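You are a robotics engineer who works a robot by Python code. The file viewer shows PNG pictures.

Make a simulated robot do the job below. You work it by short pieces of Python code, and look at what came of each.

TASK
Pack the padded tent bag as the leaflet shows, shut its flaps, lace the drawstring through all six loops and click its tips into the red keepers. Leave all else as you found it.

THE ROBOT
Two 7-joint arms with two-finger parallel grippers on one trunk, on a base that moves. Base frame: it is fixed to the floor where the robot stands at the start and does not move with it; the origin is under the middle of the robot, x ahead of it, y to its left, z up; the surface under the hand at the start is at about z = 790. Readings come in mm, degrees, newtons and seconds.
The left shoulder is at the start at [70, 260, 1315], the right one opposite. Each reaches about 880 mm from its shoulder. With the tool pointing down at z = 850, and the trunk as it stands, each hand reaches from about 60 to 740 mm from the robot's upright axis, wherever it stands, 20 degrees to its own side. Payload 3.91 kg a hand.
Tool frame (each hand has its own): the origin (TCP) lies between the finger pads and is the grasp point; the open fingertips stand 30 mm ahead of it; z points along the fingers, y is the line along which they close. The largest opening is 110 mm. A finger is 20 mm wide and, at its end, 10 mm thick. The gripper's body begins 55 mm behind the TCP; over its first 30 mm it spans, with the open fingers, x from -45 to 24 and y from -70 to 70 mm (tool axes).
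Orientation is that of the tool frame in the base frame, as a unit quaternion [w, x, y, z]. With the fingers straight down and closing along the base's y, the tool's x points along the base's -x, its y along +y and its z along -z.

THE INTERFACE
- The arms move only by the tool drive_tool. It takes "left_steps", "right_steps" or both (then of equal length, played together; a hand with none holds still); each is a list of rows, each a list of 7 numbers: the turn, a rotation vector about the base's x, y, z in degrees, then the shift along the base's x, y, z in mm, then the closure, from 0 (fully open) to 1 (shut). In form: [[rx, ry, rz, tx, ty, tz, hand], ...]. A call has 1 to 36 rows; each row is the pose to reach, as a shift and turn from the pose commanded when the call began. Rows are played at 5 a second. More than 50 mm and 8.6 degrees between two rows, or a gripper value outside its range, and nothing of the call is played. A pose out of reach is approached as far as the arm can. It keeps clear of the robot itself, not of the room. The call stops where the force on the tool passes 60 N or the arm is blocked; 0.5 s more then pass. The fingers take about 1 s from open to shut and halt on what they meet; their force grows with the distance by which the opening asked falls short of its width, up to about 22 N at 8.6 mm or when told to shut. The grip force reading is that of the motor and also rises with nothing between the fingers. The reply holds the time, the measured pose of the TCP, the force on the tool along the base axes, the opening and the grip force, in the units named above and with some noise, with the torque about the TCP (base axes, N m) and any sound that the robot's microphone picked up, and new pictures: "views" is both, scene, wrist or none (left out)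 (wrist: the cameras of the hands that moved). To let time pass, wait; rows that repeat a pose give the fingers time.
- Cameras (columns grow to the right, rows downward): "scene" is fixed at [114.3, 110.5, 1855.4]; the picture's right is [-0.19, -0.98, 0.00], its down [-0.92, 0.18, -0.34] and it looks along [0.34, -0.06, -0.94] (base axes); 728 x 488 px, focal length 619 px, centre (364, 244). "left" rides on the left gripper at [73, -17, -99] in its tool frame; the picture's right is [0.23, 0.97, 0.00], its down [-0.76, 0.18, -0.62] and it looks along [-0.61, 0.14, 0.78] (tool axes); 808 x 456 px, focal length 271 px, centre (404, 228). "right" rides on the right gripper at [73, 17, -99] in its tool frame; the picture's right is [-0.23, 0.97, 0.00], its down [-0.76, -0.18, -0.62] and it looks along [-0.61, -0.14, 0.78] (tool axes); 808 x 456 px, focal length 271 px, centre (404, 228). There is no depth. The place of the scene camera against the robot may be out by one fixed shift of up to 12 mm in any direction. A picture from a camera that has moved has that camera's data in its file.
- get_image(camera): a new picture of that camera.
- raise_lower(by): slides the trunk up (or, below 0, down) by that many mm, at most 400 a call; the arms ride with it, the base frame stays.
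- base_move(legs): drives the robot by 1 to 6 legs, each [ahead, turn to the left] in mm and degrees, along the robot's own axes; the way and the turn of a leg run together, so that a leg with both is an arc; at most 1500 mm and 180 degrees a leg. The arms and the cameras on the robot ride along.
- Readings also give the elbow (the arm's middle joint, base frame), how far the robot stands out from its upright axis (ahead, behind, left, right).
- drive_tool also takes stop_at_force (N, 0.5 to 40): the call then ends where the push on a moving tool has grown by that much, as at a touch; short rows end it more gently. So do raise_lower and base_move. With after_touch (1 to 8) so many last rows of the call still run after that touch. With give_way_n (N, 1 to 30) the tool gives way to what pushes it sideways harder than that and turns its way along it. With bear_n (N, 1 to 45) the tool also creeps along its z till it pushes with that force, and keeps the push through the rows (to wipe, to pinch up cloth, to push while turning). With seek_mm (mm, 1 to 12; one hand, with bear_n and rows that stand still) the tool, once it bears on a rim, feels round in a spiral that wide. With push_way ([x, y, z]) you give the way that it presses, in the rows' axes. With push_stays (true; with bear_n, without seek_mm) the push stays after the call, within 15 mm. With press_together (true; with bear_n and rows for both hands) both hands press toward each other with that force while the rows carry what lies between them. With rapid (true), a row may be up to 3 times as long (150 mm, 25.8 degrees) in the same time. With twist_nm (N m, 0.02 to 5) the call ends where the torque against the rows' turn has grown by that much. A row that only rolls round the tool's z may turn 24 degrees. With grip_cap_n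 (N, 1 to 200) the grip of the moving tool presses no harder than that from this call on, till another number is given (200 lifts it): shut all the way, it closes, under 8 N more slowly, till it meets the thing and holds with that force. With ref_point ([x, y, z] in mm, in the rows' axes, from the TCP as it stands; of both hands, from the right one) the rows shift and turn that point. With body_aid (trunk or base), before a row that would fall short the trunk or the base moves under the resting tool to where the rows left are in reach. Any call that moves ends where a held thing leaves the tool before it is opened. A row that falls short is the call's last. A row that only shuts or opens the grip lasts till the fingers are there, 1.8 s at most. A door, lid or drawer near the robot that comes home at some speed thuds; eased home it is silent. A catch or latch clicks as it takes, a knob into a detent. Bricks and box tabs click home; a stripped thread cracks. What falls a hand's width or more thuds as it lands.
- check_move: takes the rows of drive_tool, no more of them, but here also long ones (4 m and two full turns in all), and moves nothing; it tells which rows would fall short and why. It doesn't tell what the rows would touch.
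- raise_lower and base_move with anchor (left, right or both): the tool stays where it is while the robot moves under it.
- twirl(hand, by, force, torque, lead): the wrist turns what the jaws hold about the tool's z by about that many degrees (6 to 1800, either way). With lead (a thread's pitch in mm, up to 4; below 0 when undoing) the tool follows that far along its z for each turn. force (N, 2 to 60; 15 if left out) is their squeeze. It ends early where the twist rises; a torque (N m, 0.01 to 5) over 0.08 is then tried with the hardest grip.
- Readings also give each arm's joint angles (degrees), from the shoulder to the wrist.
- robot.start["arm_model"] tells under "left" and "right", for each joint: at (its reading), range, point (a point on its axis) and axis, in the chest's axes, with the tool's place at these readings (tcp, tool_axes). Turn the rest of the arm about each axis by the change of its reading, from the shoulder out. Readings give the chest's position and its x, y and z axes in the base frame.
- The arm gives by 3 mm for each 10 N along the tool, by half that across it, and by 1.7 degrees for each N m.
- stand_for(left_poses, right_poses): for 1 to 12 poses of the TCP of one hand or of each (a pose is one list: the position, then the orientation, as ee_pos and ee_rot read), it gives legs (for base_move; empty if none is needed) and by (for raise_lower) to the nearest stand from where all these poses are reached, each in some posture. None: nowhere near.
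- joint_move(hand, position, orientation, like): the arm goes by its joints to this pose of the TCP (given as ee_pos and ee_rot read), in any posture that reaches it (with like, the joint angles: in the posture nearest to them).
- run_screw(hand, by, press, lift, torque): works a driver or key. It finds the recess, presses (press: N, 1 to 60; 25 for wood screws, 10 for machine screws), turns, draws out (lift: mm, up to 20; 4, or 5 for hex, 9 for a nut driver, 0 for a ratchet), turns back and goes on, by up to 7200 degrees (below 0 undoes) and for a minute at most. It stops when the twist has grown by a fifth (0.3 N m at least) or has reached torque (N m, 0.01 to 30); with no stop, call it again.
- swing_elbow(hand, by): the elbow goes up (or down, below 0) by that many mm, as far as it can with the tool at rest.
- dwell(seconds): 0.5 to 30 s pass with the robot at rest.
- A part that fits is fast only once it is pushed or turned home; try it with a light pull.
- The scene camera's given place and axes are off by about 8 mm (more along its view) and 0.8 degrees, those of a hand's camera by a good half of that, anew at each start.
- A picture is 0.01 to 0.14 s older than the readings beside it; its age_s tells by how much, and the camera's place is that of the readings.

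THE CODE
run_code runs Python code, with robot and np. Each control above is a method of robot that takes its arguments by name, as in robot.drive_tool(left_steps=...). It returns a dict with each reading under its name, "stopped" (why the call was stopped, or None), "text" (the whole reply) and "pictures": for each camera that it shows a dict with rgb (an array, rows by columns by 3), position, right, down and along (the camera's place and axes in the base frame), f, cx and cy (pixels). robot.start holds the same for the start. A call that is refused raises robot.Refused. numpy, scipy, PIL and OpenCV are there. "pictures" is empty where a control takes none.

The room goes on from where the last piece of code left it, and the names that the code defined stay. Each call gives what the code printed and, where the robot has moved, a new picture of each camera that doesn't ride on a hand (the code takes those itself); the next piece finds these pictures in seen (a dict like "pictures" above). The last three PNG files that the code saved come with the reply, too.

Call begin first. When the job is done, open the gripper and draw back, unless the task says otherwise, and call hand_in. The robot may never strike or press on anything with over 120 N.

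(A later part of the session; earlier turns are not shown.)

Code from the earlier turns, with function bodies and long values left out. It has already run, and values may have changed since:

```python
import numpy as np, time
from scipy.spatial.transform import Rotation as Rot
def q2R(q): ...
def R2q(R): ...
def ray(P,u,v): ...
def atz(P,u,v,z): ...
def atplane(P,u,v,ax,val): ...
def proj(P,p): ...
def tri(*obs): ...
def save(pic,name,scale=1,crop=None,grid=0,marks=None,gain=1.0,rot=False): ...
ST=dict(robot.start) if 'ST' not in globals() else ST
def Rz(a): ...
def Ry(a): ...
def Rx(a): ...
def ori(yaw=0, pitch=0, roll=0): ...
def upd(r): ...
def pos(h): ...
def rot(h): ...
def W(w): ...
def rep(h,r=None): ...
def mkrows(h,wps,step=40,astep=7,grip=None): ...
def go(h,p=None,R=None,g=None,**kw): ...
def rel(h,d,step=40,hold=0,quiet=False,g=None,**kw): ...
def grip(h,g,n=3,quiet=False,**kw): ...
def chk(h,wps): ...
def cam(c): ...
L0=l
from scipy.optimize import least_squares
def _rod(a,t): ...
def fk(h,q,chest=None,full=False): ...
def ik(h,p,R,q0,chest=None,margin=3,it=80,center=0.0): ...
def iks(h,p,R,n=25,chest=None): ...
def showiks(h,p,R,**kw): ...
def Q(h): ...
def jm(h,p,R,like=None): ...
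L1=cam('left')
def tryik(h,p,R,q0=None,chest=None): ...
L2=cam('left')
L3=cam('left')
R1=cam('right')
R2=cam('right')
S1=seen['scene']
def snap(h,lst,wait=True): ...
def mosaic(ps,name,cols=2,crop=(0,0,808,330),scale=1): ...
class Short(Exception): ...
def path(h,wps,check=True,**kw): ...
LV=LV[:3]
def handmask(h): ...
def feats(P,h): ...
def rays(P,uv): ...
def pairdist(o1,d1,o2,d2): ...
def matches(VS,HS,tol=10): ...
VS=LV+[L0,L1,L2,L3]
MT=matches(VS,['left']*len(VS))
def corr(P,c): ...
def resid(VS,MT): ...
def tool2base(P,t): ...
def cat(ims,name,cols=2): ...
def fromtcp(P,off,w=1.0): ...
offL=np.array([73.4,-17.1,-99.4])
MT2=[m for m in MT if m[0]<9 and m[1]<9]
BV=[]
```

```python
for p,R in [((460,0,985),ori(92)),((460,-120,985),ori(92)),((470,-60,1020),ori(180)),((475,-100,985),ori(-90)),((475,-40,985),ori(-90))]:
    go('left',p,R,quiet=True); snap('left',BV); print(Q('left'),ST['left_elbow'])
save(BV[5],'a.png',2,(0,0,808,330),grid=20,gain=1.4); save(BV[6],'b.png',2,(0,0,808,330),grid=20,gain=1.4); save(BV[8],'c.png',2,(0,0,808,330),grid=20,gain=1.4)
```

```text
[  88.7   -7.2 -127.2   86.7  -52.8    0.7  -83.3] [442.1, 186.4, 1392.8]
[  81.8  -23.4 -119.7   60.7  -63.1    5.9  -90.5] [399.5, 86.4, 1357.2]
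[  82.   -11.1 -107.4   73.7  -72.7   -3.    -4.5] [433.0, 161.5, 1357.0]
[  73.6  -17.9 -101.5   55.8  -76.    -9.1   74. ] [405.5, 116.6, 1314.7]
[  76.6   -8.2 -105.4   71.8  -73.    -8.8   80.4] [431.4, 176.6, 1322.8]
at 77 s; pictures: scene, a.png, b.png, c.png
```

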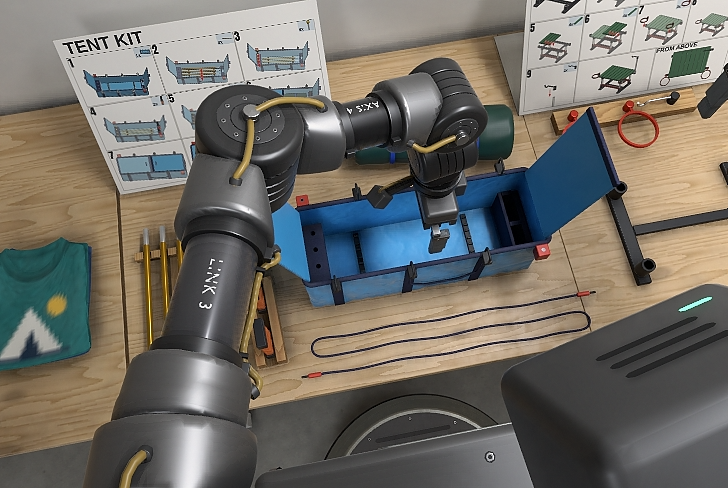

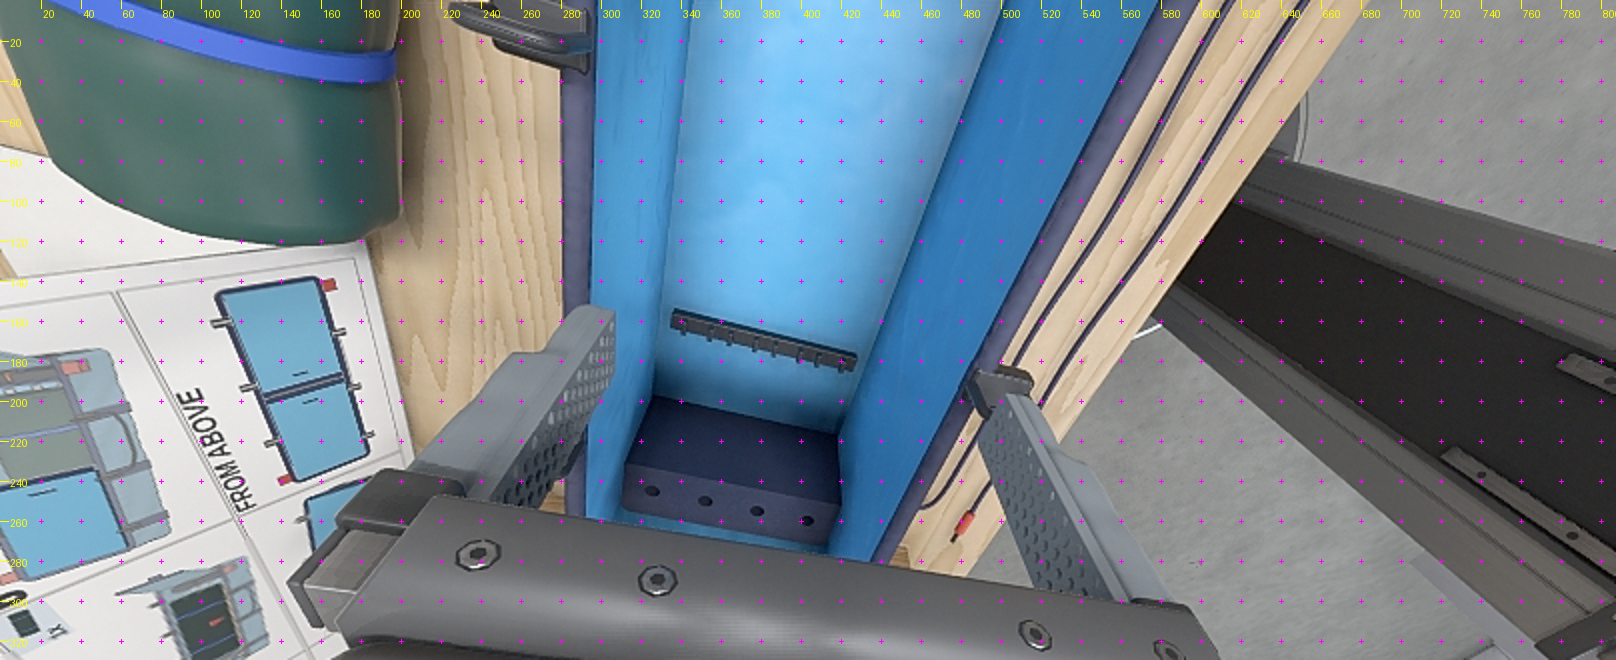

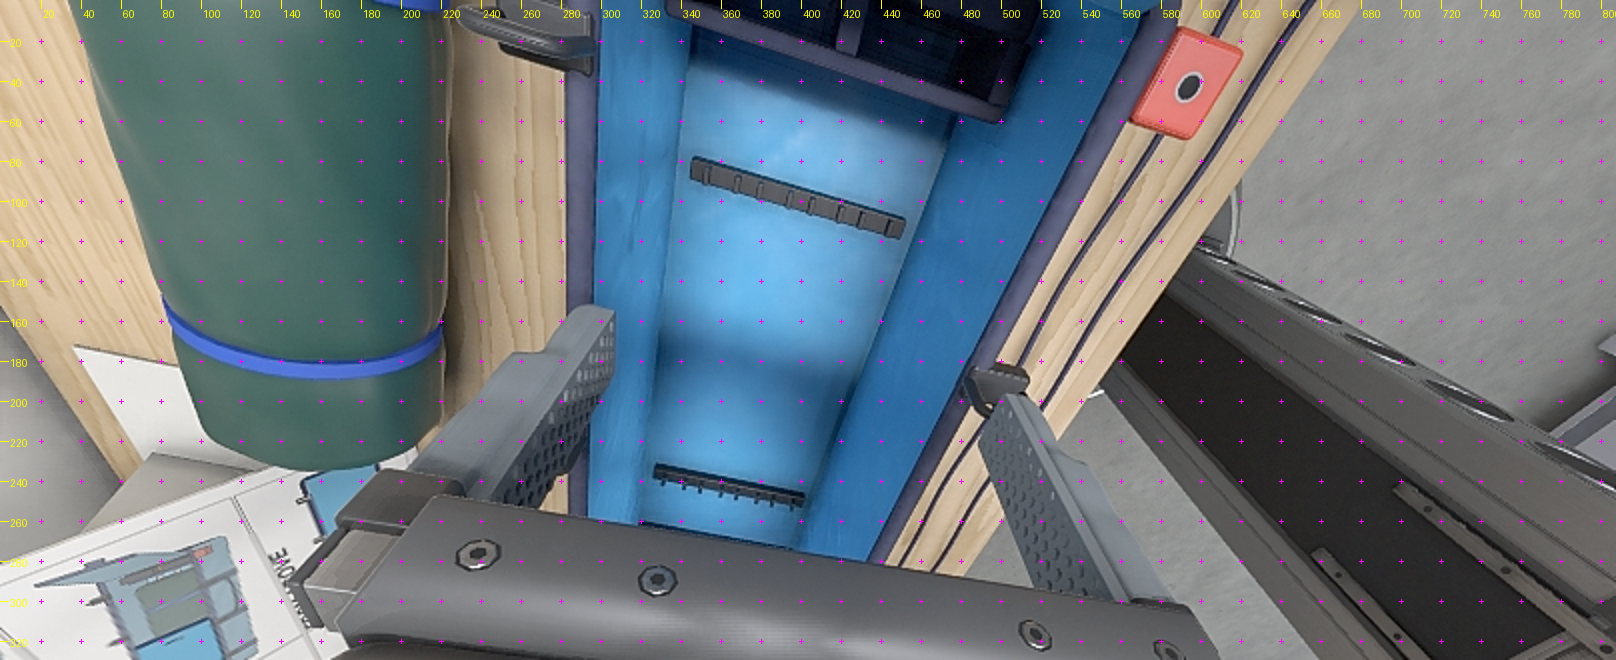

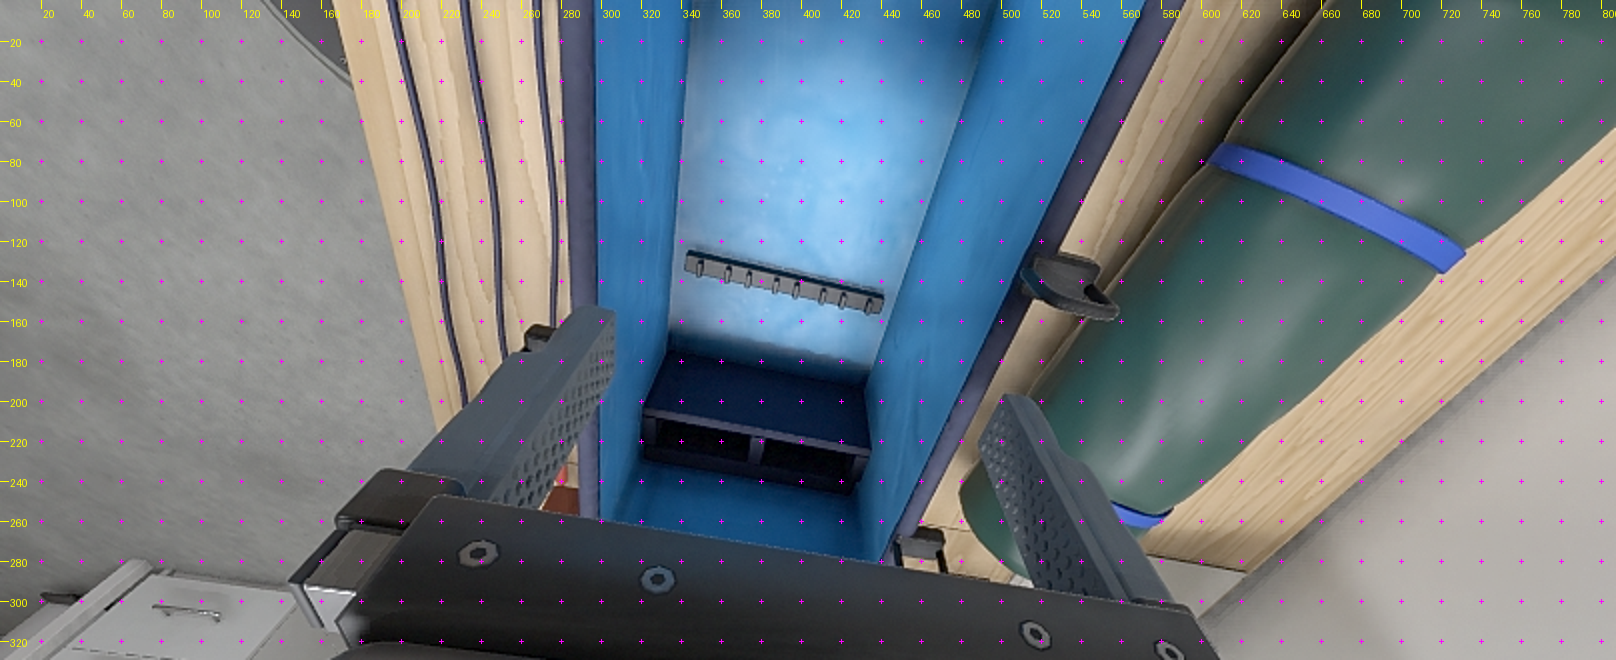

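```python
VS=LV+[L0,L1,L2,L3]+BV
MT=matches(VS,['left']*len(VS),tol=6)
print(len(MT),sum(len(m[2]) for m in MT))
V2=[fromtcp(P,offL,0.5) for P in VS]
f=lambda c: resid([corr(P,c) for P in V2],MT)
s=least_squares(f,np.zeros(6),loss='cauchy',f_scale=0.5); print(np.round(s.x,2),np.median(np.abs(s.fun)),s.cost)
# with per-view nuisance
n=len(VS)
def f2(x):
    c=x[:6]; d=x[6:].reshape(n,6)
    V=[corr(P,c+d[i]) for i,P in enumerate(V2)]
    return np.r_[resid(V,MT),(d/np.array([0.6,0.6,0.6,0.08,0.08,0.08])).ravel()*0.5,c/np.array([4,4,7,.4,.4,.4])*0.5]
t=time.time()
s2=least_squares(f2,np.r_[s.x,np.zeros(6*n)],loss='soft_l1',f_scale=0.4,max_nfev=15); print(np.round(s2.x[:6],2),np.median(np.abs(s2.fun)),time.time()-t)
print(np.round(s2.x[6:].reshape(n,6).std(0),2))
cat([save(BV[6],None,8,(335,65,465,130),grid=10,gain=1.6),save(BV[8],None,8,(330,110,460,175),grid=10,gain=1.6),save(BV[5],None,8,(320,140,450,205),grid=10,gain=1.6),save(BV[9],None,8,(320,160,450,225),grid=10,gain=1.6)],'m.png')
```

```text
134 7880
[-0.6   0.18 -8.24  0.06 -0.19 -0.02] 0.20613778290317947 458.2097732312717
[-0.54 -2.18 -2.82  0.16 -0.14 -0.12] 0.09679709303075074 49.3361120223999
[0.89 0.82 0.93 0.15 0.06 0.06]
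at 77 s; pictures: none, as the robot has not moved
```

```python
FV={'left':[],'right':[]}
go('left',(470,-40,1020),ori(-90),quiet=True)
for h in('left','right'):
    for w in (110,70,30,0):
        grip(h,W(w),n=4,quiet=True); P=cam(h); P['w']=ST[h+'_width']; FV[h].append(P); print(h,P['w'])
    grip(h,0,quiet=True)
cat([save(P,None,4,(240,130,600,260),grid=10,gain=1.6) for P in FV['left'][:3]],'fl.png',1)
cat([save(P,None,4,(210,130,570,260),grid=10,gain=1.6) for P in FV['right'][:3]],'fr.png',1)
```

```text
left 109.8
left 69.9
left 29.9
left 0.0
right 109.9
right 70.2
right 30.0
right 0.1
at 91 s; pictures: scene, fl.png, fr.png
```

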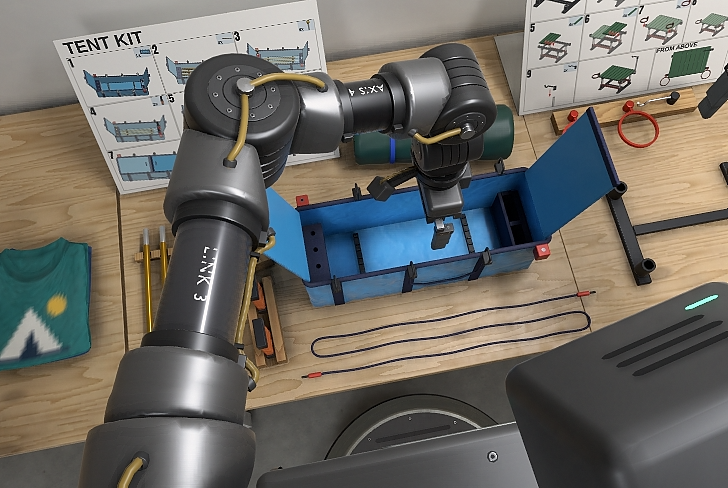

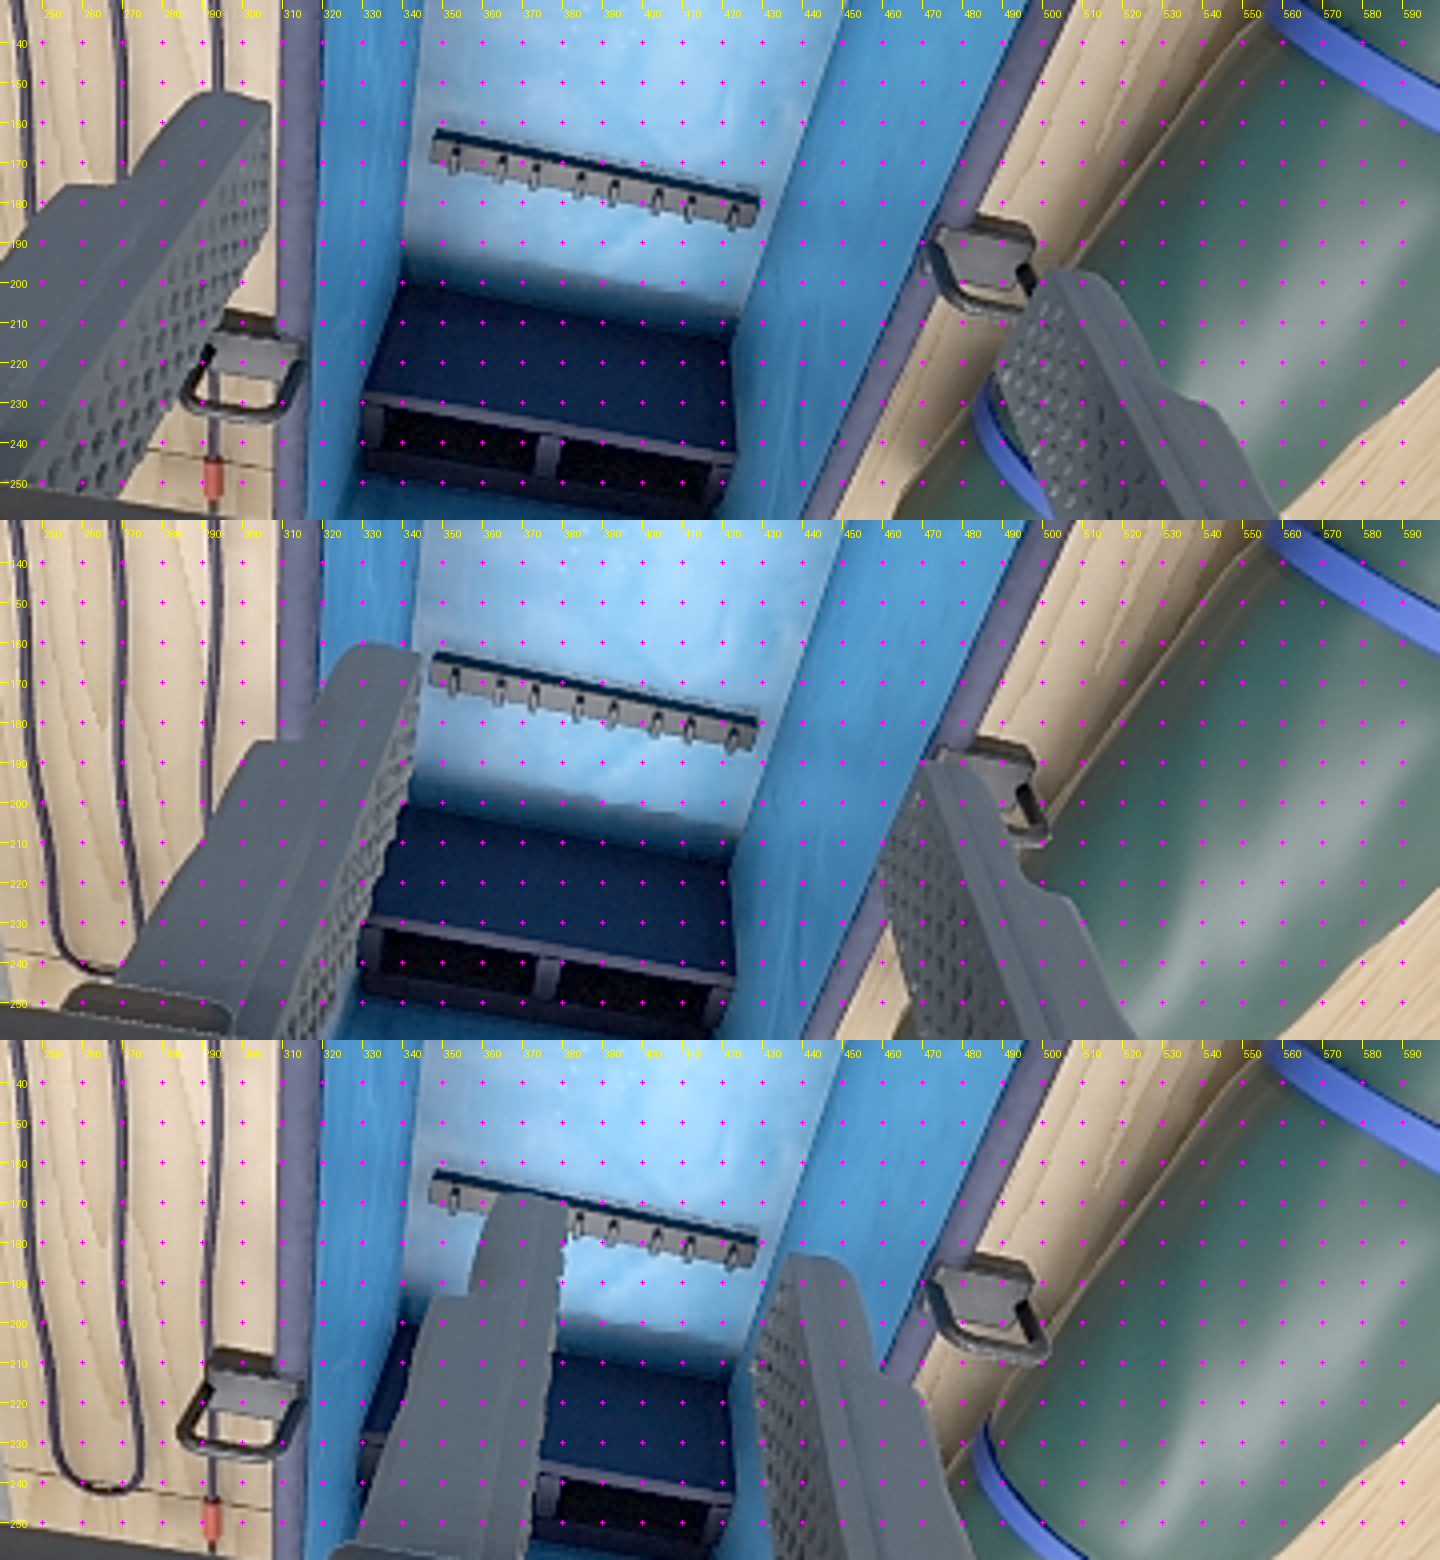

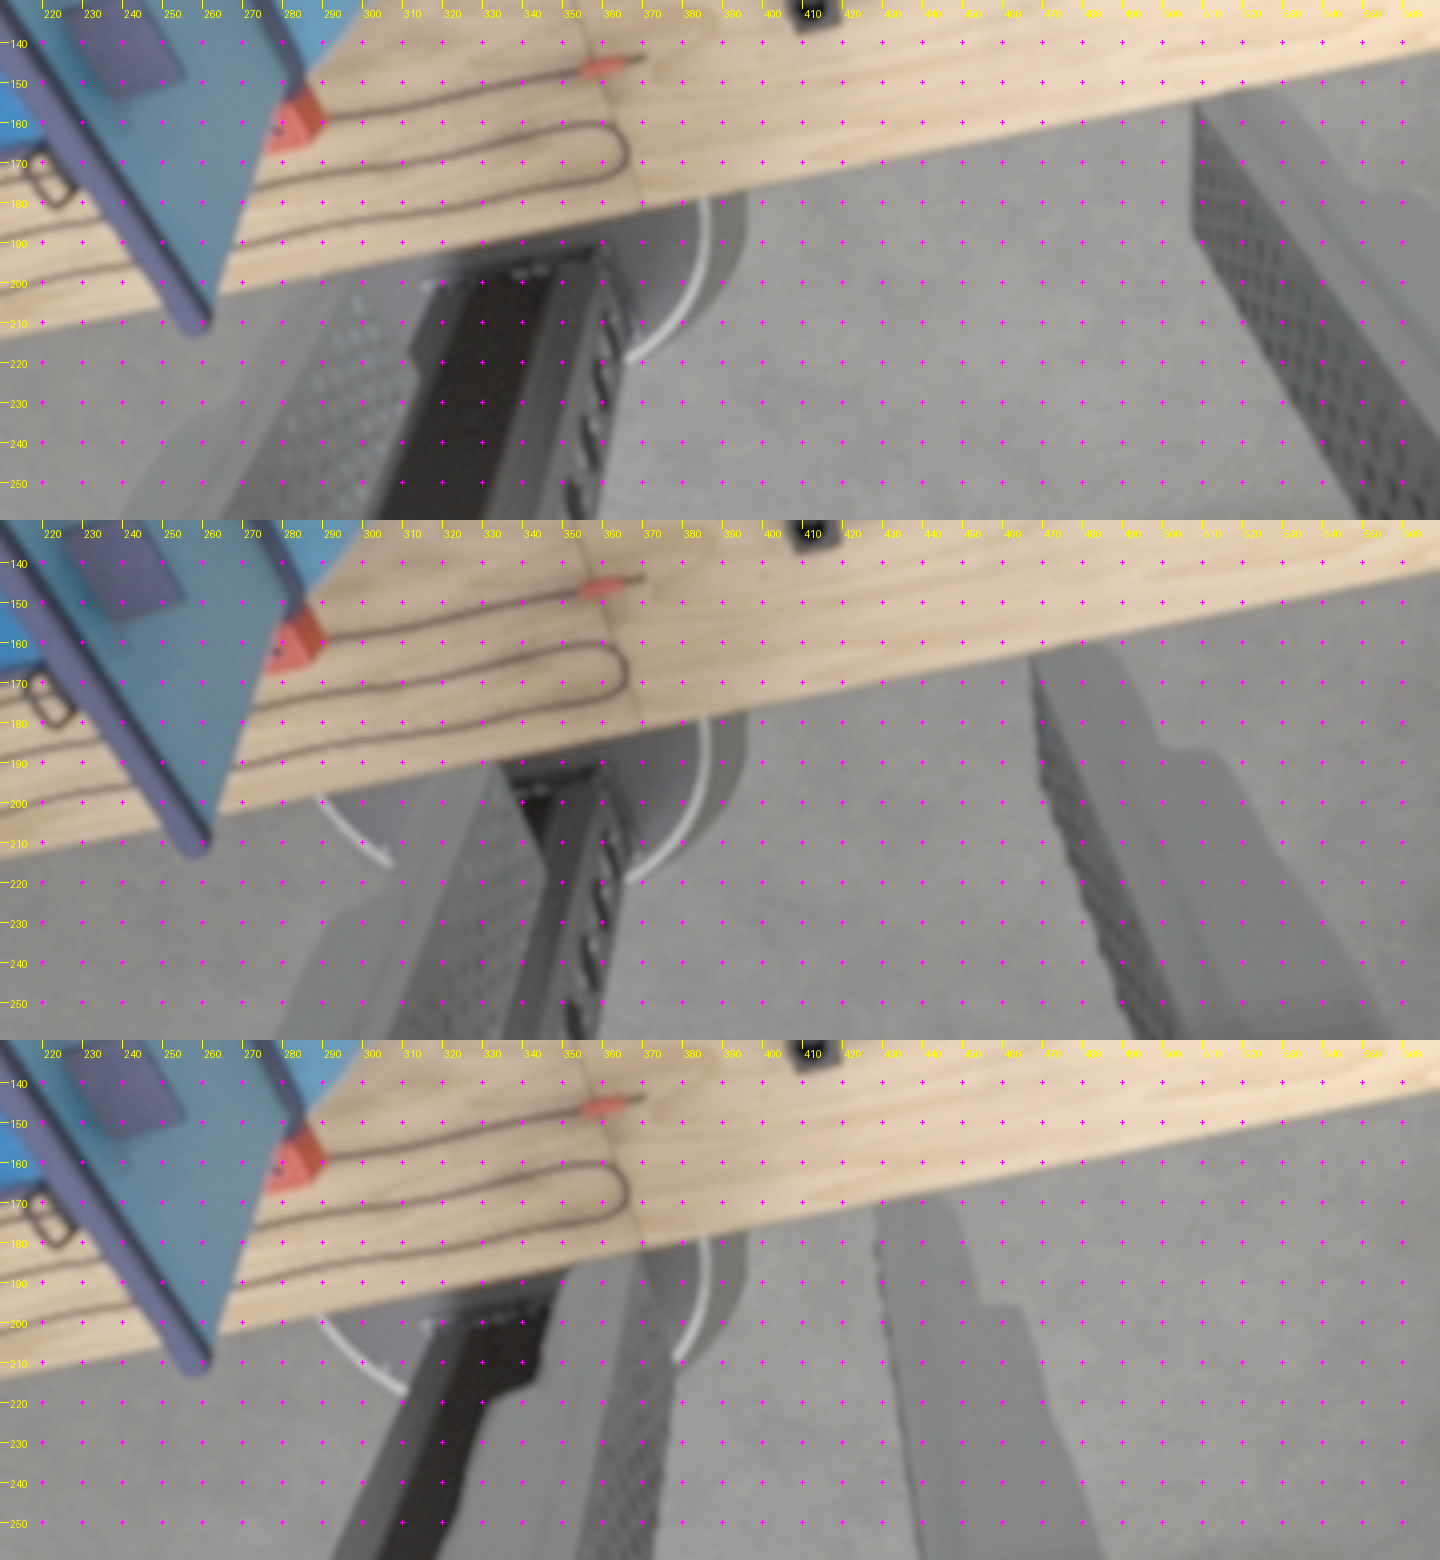

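View /workdir/runs/start0/m.png

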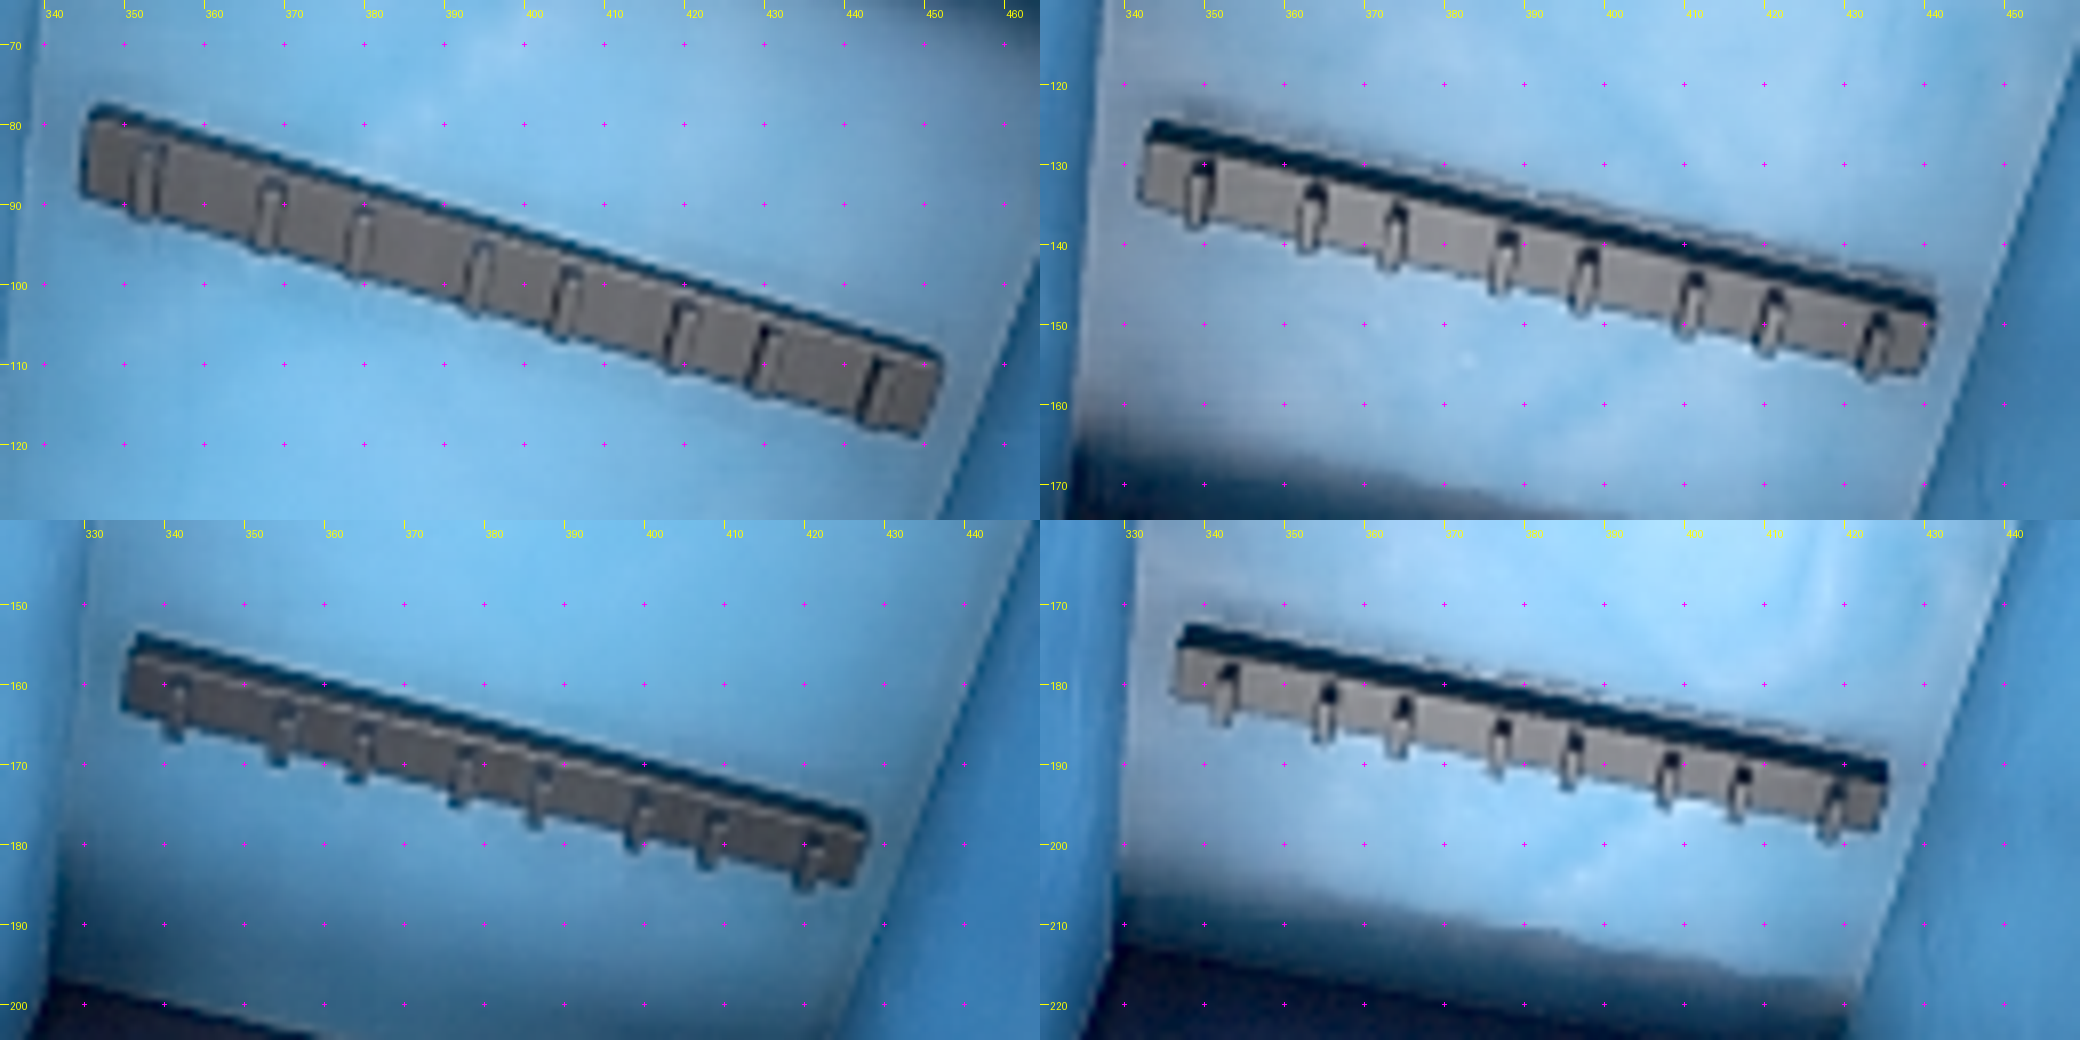

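```python
def nomcam(h):
    Ps=[P for P in (VS if h=='left' else FV['right']+[R1,R2])]
    Rs=Rot.from_matrix([P['R'].as_matrix().T@np.array([P['right'],P['down'],P['along']]).T for P in Ps]).mean().as_matrix()
    return dict(position=np.array([73.4,-17.1 if h=='left' else 17.1,-99.4]),right=Rs[:,0],down=Rs[:,1],along=Rs[:,2],f=271.1,cx=404.,cy=228.)
NC={h:nomcam(h) for h in('left','right')}
print(np.mean([P['R'].inv().apply(P['position']-P['tcp']) for P in VS],0))
FO={'left':[((1,-54.9),(307,155)),((-1,-54.9),(306.5,186)),((1,54.9),(501.5,196)),((-1,54.9),(488,222)),((1,-35),(344.5,162.5)),((1,35),(469,189)),((-1,35),(458.5,216)),((1,-15),(381.5,170)),((1,15),(436,183)),((-1,15),(427.5,210))],
'right':[((1,55),(507.5,155)),((-1,55),(507.5,188)),((1,-55),(299,198)),((-1,-55),(315,225)),((1,35.1),(467,163)),((-1,35.1),(470,196)),((1,-35.1),(334,191)),((-1,-35.1),(346.5,218)),((1,15),(427.5,171)),((1,-15),(367,184)),((-1,-15),(378.5,211))]}
def fres(h,c,hw,zt,dy):
    C=corr(NC[h],c); return np.concatenate([proj(C,(sx*hw,y+np.sign(y)*dy,zt))-0.5-np.array(uv) for (sx,y),uv in FO[h]])
def fj(x):
    return np.r_[resid([corr(P,x[:6]) for P in V2],MT)*0.12,fres('left',x[:6],*x[12:15]),fres('right',x[6:12],*x[12:15]),x[9:12]/0.4*0.5,(x[13]-30)/1.0,x[14]/0.5]
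s3=least_squares(fj,np.r_[s.x,np.zeros(6),10,30,0],loss='soft_l1',f_scale=0.5); print(np.round(s3.x,2))
print(np.round(fres('left',s3.x[:6],*s3.x[12:15]),1)); print(np.round(fres('right',s3.x[6:12],*s3.x[12:15]),1))
```

```text
[  73.04321127  -16.98081512 -100.62674584]
[-5.400e-01 -1.150e+00 -6.350e+00 -3.000e-02 -1.600e-01 -5.000e-02
  9.600e-01 -3.270e+00  2.100e+00 -1.200e-01 -0.000e+00 -1.500e-01
  9.570e+00  3.013e+01  3.300e-01]
[-0.9 -0.3 -0.7  0.1  0.6 -0.   0.3 -0.3 -0.   0.3  0.7  0.2 -0.6 -0.3
  0.1  0.6 -0.1 -0.9 -1.1 -0.4]
[ 0.3 -0.3  0.   0.   0.6 -0.1 -0.6 -0.2 -0.2  0.2 -0.3 -0.8 -0.3 -0.1
 -0.2  0.7 -0.5  0.5  2.5 -0.6  1.2  1.4]
at 91 s; pictures: none, as the robot has not moved
```

```python
CC={'left':s3.x[:6],'right':s3.x[6:12]}
def fix(P,h):
    if h=='scene': Q_=corr(P,CC['scene'])
    else: Q_=corr(fromtcp(P,NC[h]['position'],0.5),CC[h])
    Q_['cx']=P['cx']-0.5; Q_['cy']=P['cy']-0.5; Q_['h']=h
    return Q_
_cam=cam
def cam(c): return fix(_cam(c),c)
TC={h:dict(corr(NC[h],CC[h]),cx=403.5,cy=227.5) for h in('left','right')}   # cameras in tool frame
VC=[corr(P,CC['left']) for P in V2]
MS=[m for m in matches([S1]+VC,['scene']+['left']*len(VC),tol=20) if m[0]==0]
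print(sum(len(m[2]) for m in MS))
f=lambda c: np.r_[resid([corr(S1,c)]+VC,MS),c/np.array([10,10,15,.8,.8,.8])*.5]
s4=least_squares(f,np.zeros(6),loss='cauchy',f_scale=0.7); s4=least_squares(f,s4.x,loss='cauchy',f_scale=0.4); print(np.round(s4.x,2),np.median(np.abs(s4.fun)))
CC['scene']=s4.x
SC=fix(S1,'scene')
LVc=[fix(P,'left') for P in LV]; BVc=[fix(P,'left') for P in BV]
zs=[]
for i,j,a,b,X in MT:
    if np.linalg.norm(VC[i]['position']-VC[j]['position'])<80: continue
    d,X2,t=pairdist(VC[i]['position'],rays(VC[i],a),VC[j]['position'],rays(VC[j],b)); zs+=list(X2[np.abs(d)<1.5,2])
print(np.histogram(zs,bins=np.arange(780,842,2)))
save(BVc[2],'a.png',3,(150,0,680,260),grid=10,gain=1.6); save(BVc[3],'b.png',3,(140,0,670,280),grid=10,gain=1.6); save(BVc[7],'c.png',3,(120,0,700,260),grid=10,gain=1.6)
```

```text
294
[-5.06 -1.03  3.96  0.02 -0.73  0.17] 0.284370279809665
(array([ 31,  38,  87, 223, 301, 448, 546, 315, 233, 150,  82,  58,  38,
        53,  48,  59,  62,  46,  48,  45,  48,  69,  78, 136, 125,  65,
        31,  28,  13,  10]), array([780, 782, 784, 786, 788, 790, 792, 794, 796, 798, 800, 802, 804,
       806, 808, 810, 812, 814, 816, 818, 820, 822, 824, 826, 828, 830,
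       832, 834, 836, 838, 840]))
at 91 s; pictures: a.png, b.png, c.png
```

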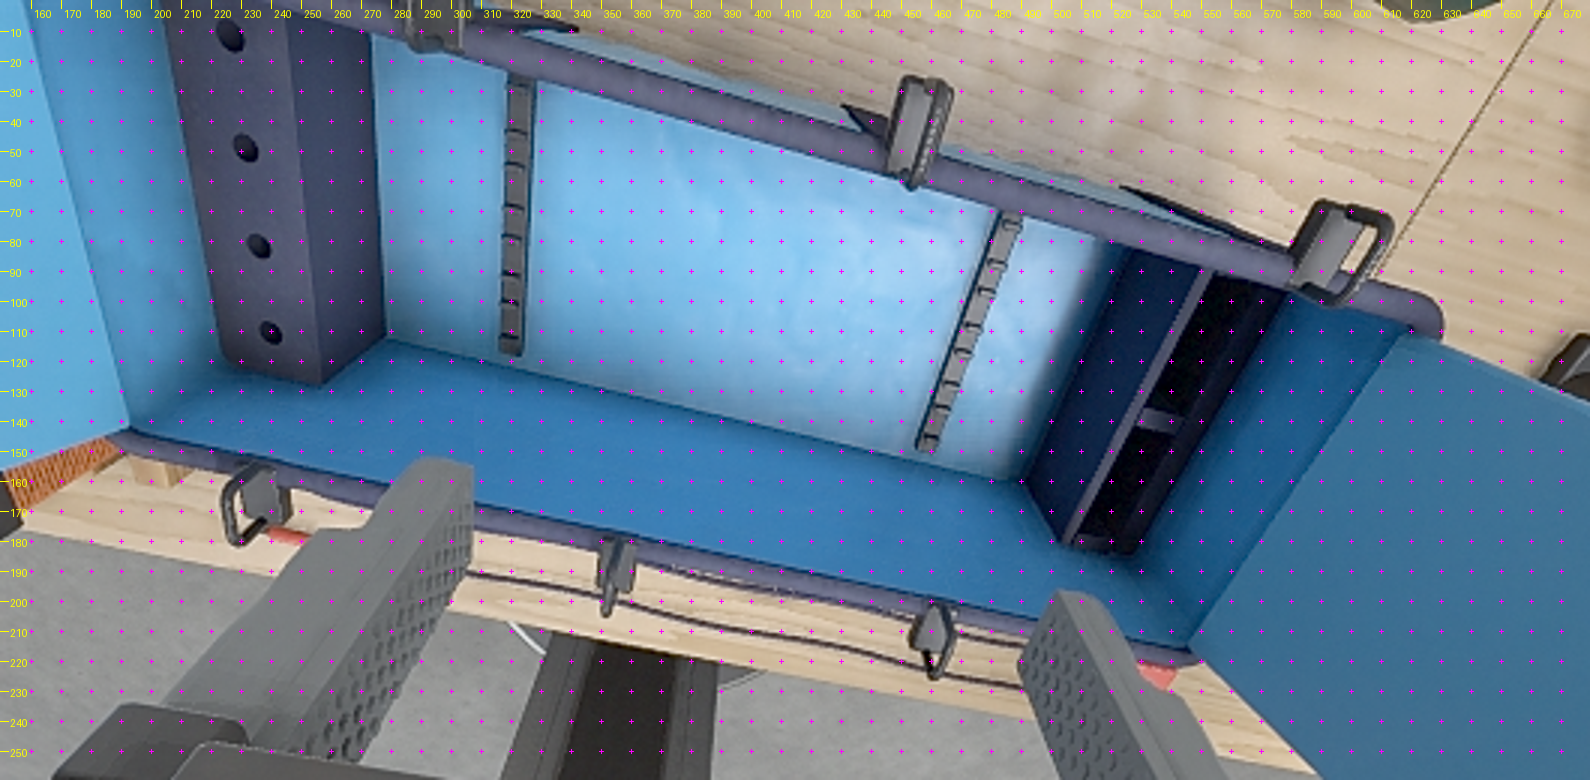

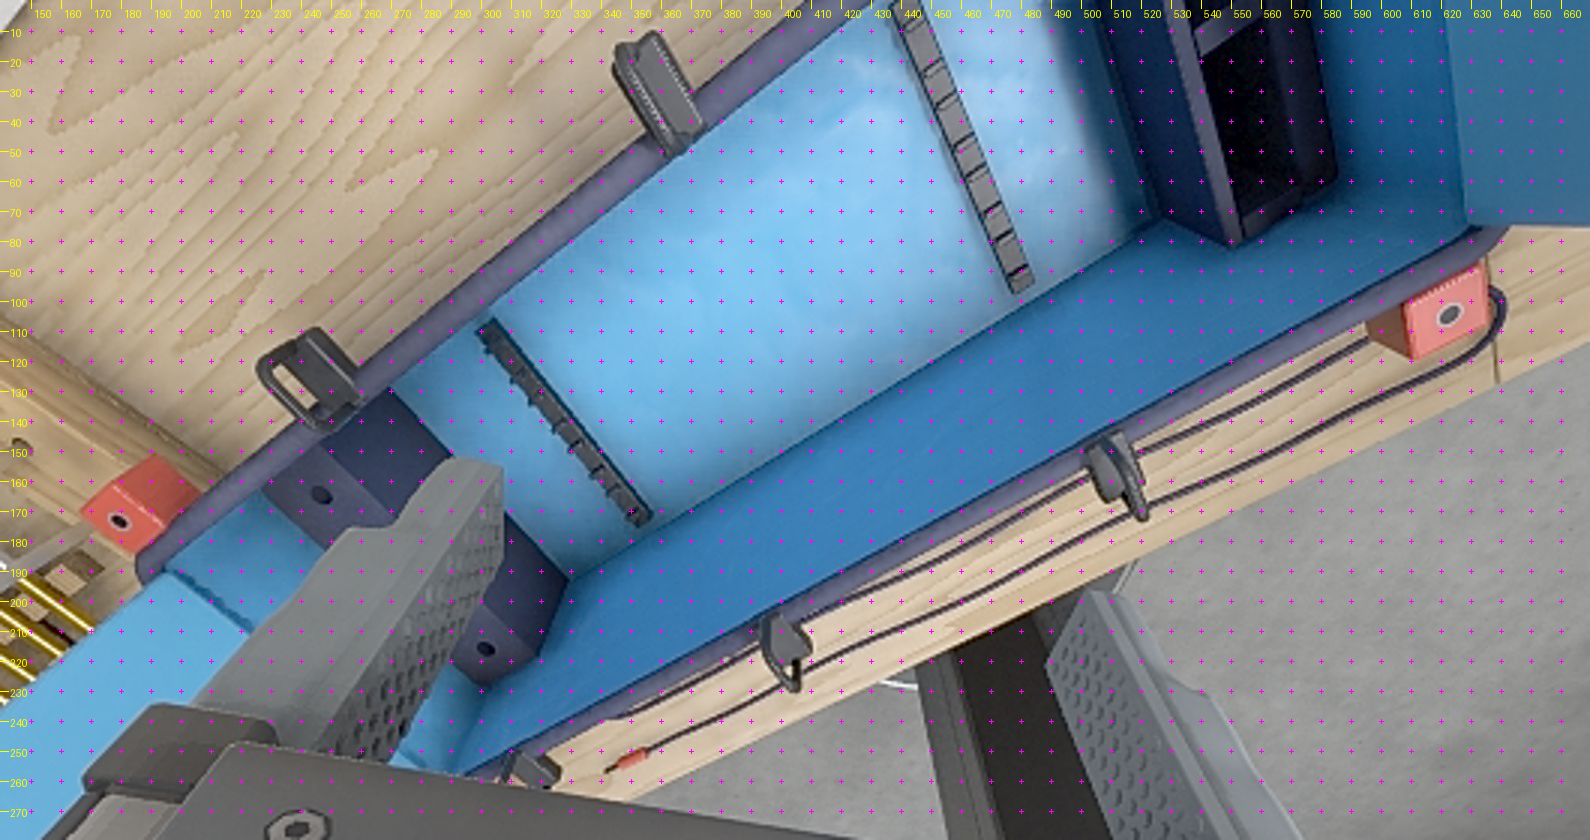

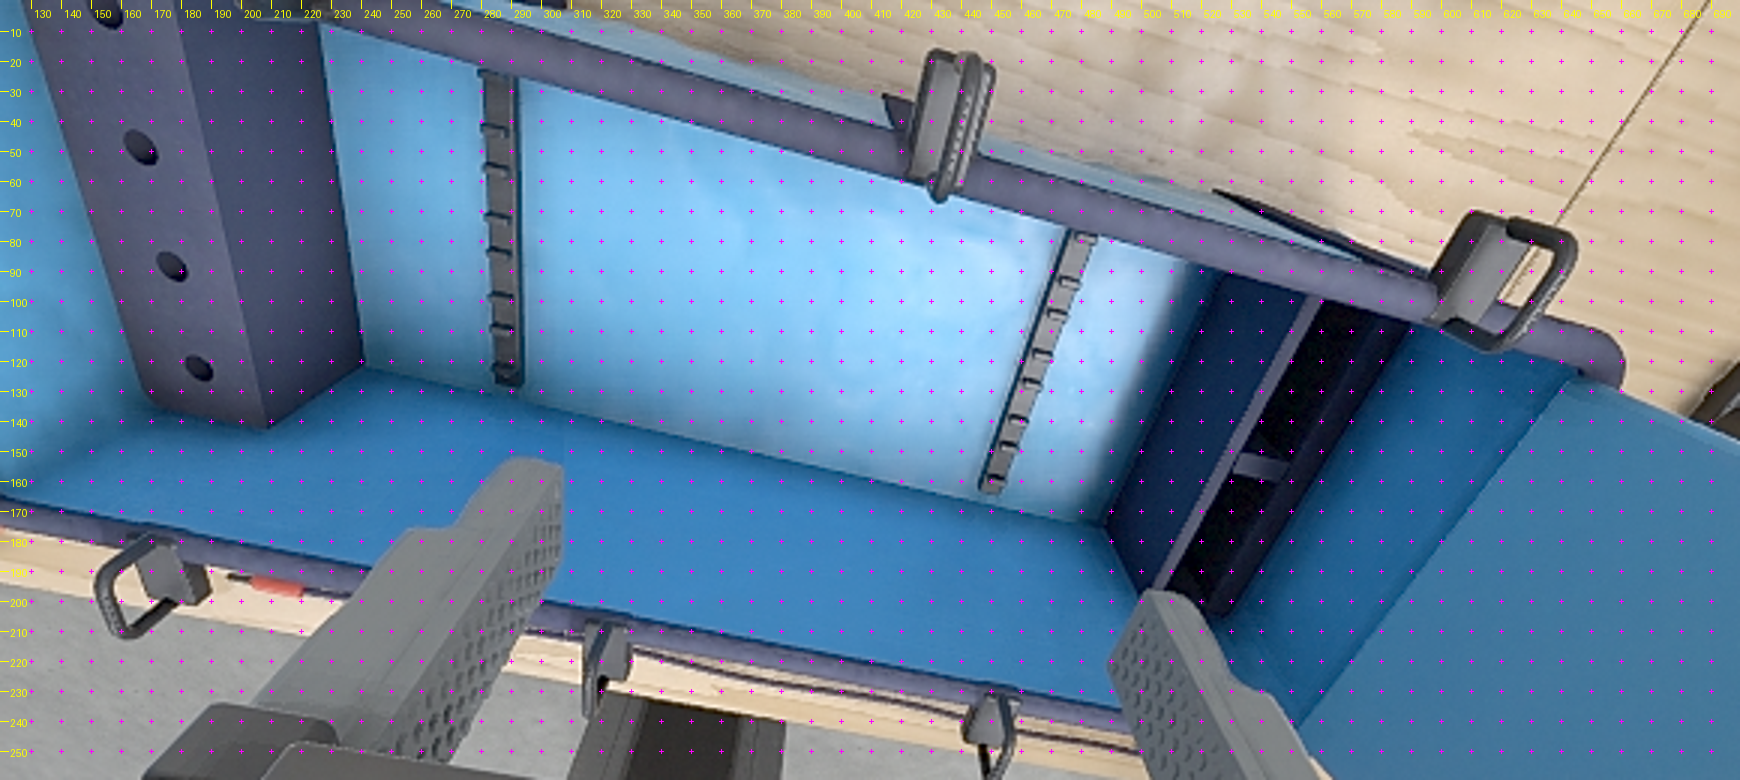

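```python
def D(P,x0,y0,s): return lambda X,Y:(P,x0+X/s-0.5,y0+Y/s-0.5)
a=D(BVc[2],150,0,3); b=D(BVc[3],140,0,3); c=D(BVc[7],120,0,3); d5=D(BVc[5],0,0,2); d6=D(BVc[6],0,0,2); d8=D(BVc[8],0,0,2)
e6=D(BVc[6],335,65,8); e8=D(BVc[8],330-130,110,8); e5=D(BVc[5],320,140-65,8); e9=D(BVc[9],320-130,160-65,8)
def T(n,*o): 
    p,r=tri(*o); print(n,p,r); return p
H4=T('hole far',a(231,37),b(321,494),d5(652,491))
H3=T('hole3',a(246,148),c(141,147),d5(705,501))
H2=T('hole2',a(259,246),c(172,267),d5(757,511))
H1=T('hole near',a(271,333),b(486,649),c(199,368),d5(807,521))
T('block near top corner',a(321,383),c(267,428),d5(841,501))
T('block near bot corner',a(385,338),c(364,366),d5(838,434),b(570,580))
T('block far bot',b(390,388),d5(655,396))
T('pocket near bot',a(1025,481),c(1103,525),b(1160,218),d8(668,351))
T('pocket near top',a(1062,545),b(1233,246),d8(642,407),d6(997,122))
T('pocket far top',d8(871,449),d6(667,10))
T('pocket divider in',a(1140,416),c(1237,462),b(1198,44),d8(757,437),d6(845,55))
T('pocket divider out',a(1183,423),c(1284,470),b(1240,14),d8(754,464))
T('keeperR',b(1450,315),d6(1189,87))
T('keeperL',b(119,521),(SC,302,200))
T('hingeL near',a(130,428),(BVc[0],394,127))
T('hingeR near',a(1190,648),b(1467,226))
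T('hingeR far',a(1400,333),c(1570,378))
# ribs, right cradle
r6=[(146,186),(269,219),(360,247),(479,282),(567,306),(682,338),(766,362),(877,392)]
r8=[(1198,210),(1310,233),(1394,252),(1502,277),(1583,296),(1689,319),(1769,337),(1873,360)]
for i in range(8): T('ribR%d'%i,e6(*r6[7-i]),e8(*r8[i]))
r5=[(175,728),(280,754),(358,769),(460,793),(535,815),(635,838),(707,856),(805,877)]
for i in range(8): print('ribL',i,np.round(atz(*e5(*r5[7-i]),809),1))
T('cradleL near end',a(511,354),c(509,386),b(645,522))
T('cradleR near end',a(925,450),c(990,492),b(1024,289))
```

```text
hole far [511.9 141.5 864.1] [0.1, 0.2, 0.1]
hole3 [482.3 140.8 864.2] [0.8, 1.2, 0.4]
hole2 [452.5 140.9 864.2] [0.9, 1.2, 0.4]
hole near [422.8 140.6 864.9] [0.8, 0.7, 1.3, 0.4]
block near top corner [405.7 126.2 859.7] [1.1, 1.4, 1.3]
block near bot corner [405.2 125.  795. ] [1.0, 1.2, 0.9, 0.3]
block far bot [524.5 116.9 809.3] [0.4, 0.4]
pocket near bot [ 408.8 -185.4  802.1] [1.4, 0.6, 1.0, 1.0]
pocket near top [ 406.8 -188.2  860. ] [0.2, 0.6, 0.5, 0.1]
pocket far top [ 527.8 -188.2  858.3] [0.6, 0.6]
pocket divider in [ 467.1 -192.6  861. ] [0.9, 1.1, 0.4, 0.3, 0.5]
pocket divider out [ 469.6 -204.4  868.7] [1.7, 1.7, 2.4, 1.5]
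keeperR [ 389.7 -209.7  934.8] [0.1, 0.1]
keeperL [544.4 148.5 933.3] [0.1, 0.1]
hingeL near [407.  155.2 931.7] [1.8, 1.8]
hingeR near [ 410.2 -215.9  934.1] [0.0, 0.0]
hingeR far [ 526.9 -203.8  946.7] [0.1, 0.1]
ribR0 [ 422.3 -131.5  812.3] [0.5, 0.5]
ribR1 [ 436.7 -131.3  812.3] [0.6, 0.6]
ribR2 [ 447.6 -131.2  812.4] [0.7, 0.7]
ribR3 [ 462.  -131.2  812.8] [0.6, 0.6]
ribR4 [ 472.8 -131.1  813.2] [0.6, 0.6]
ribR5 [ 487.3 -131.1  812.9] [0.6, 0.6]
ribR6 [ 498.3 -131.1  812.7] [0.6, 0.6]
ribR7 [ 512.7 -130.9  813. ] [0.5, 0.5]
ribL 0 [421.6  69.9 809. ]
ribL 1 [436.3  70.3 809. ]
ribL 2 [447.1  70.2 809. ]
ribL 3 [461.8  70.4 809. ]
ribL 4 [472.8  69.8 809. ]
ribL 5 [487.4  69.9 809. ]
ribL 6 [498.4  70.4 809. ]
ribL 7 [513.1  70.3 809. ]
cradleL near end [412.6  67.5 801.1] [1.0, 1.3, 0.5]
cradleR near end [ 414.4 -130.1  806.1] [1.2, 1.2, 0.8]
at 91 s; pictures: none, as the robot has not moved
```

```python
C=TC['left']
for uv in [(216,248),(594,305),(175,305),(634,368),(144,290),(168,260),(190,236),(230,242),(564,299),(590,304)]:
    print(uv,np.round(atplane(C,*uv,0,24),1),np.round(atplane(C,*uv,2,-55),1))
cat([save(FV['left'][0],None,1.5,(0,130,808,456),grid=20,gain=1.8),save(FV['left'][3],None,1.5,(0,130,808,456),grid=20,gain=1.8)],'a.png',1)
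save(LVc[5],'b.png',3,(200,0,700,330),grid=10,gain=1.3); save(LVc[6],'c.png',3,(240,0,760,330),grid=10,gain=1.3)
```

```text
(216, 248) [ 24.  -53.  -55.5] [ 23.4 -53.3 -55. ]
(594, 305) [ 24.   52.1 -54.6] [ 24.4  51.6 -55. ]
(175, 305) [ 24.  -52.3 -71.7] [ -4.2 -69.8 -55. ]
(634, 368) [ 24.   51.9 -73. ] [ -7.6  93.3 -55. ]
(144, 290) [ 24.  -59.4 -69.3] [  1.5 -76.3 -55. ]
(168, 260) [ 24.  -60.1 -61.2] [ 16.2 -66.1 -55. ]
(190, 236) [ 24.  -60.2 -53. ] [ 26.2 -58.6 -55. ]
(230, 242) [ 24.  -51.  -52.8] [ 26.3 -49.7 -55. ]
(564, 299) [ 24.   42.3 -54.2] [ 24.9  41.3 -55. ]
(590, 304) [ 24.   50.8 -54.5] [ 24.5  50.1 -55. ]
at 91 s; pictures: a.png, b.png, c.png
```

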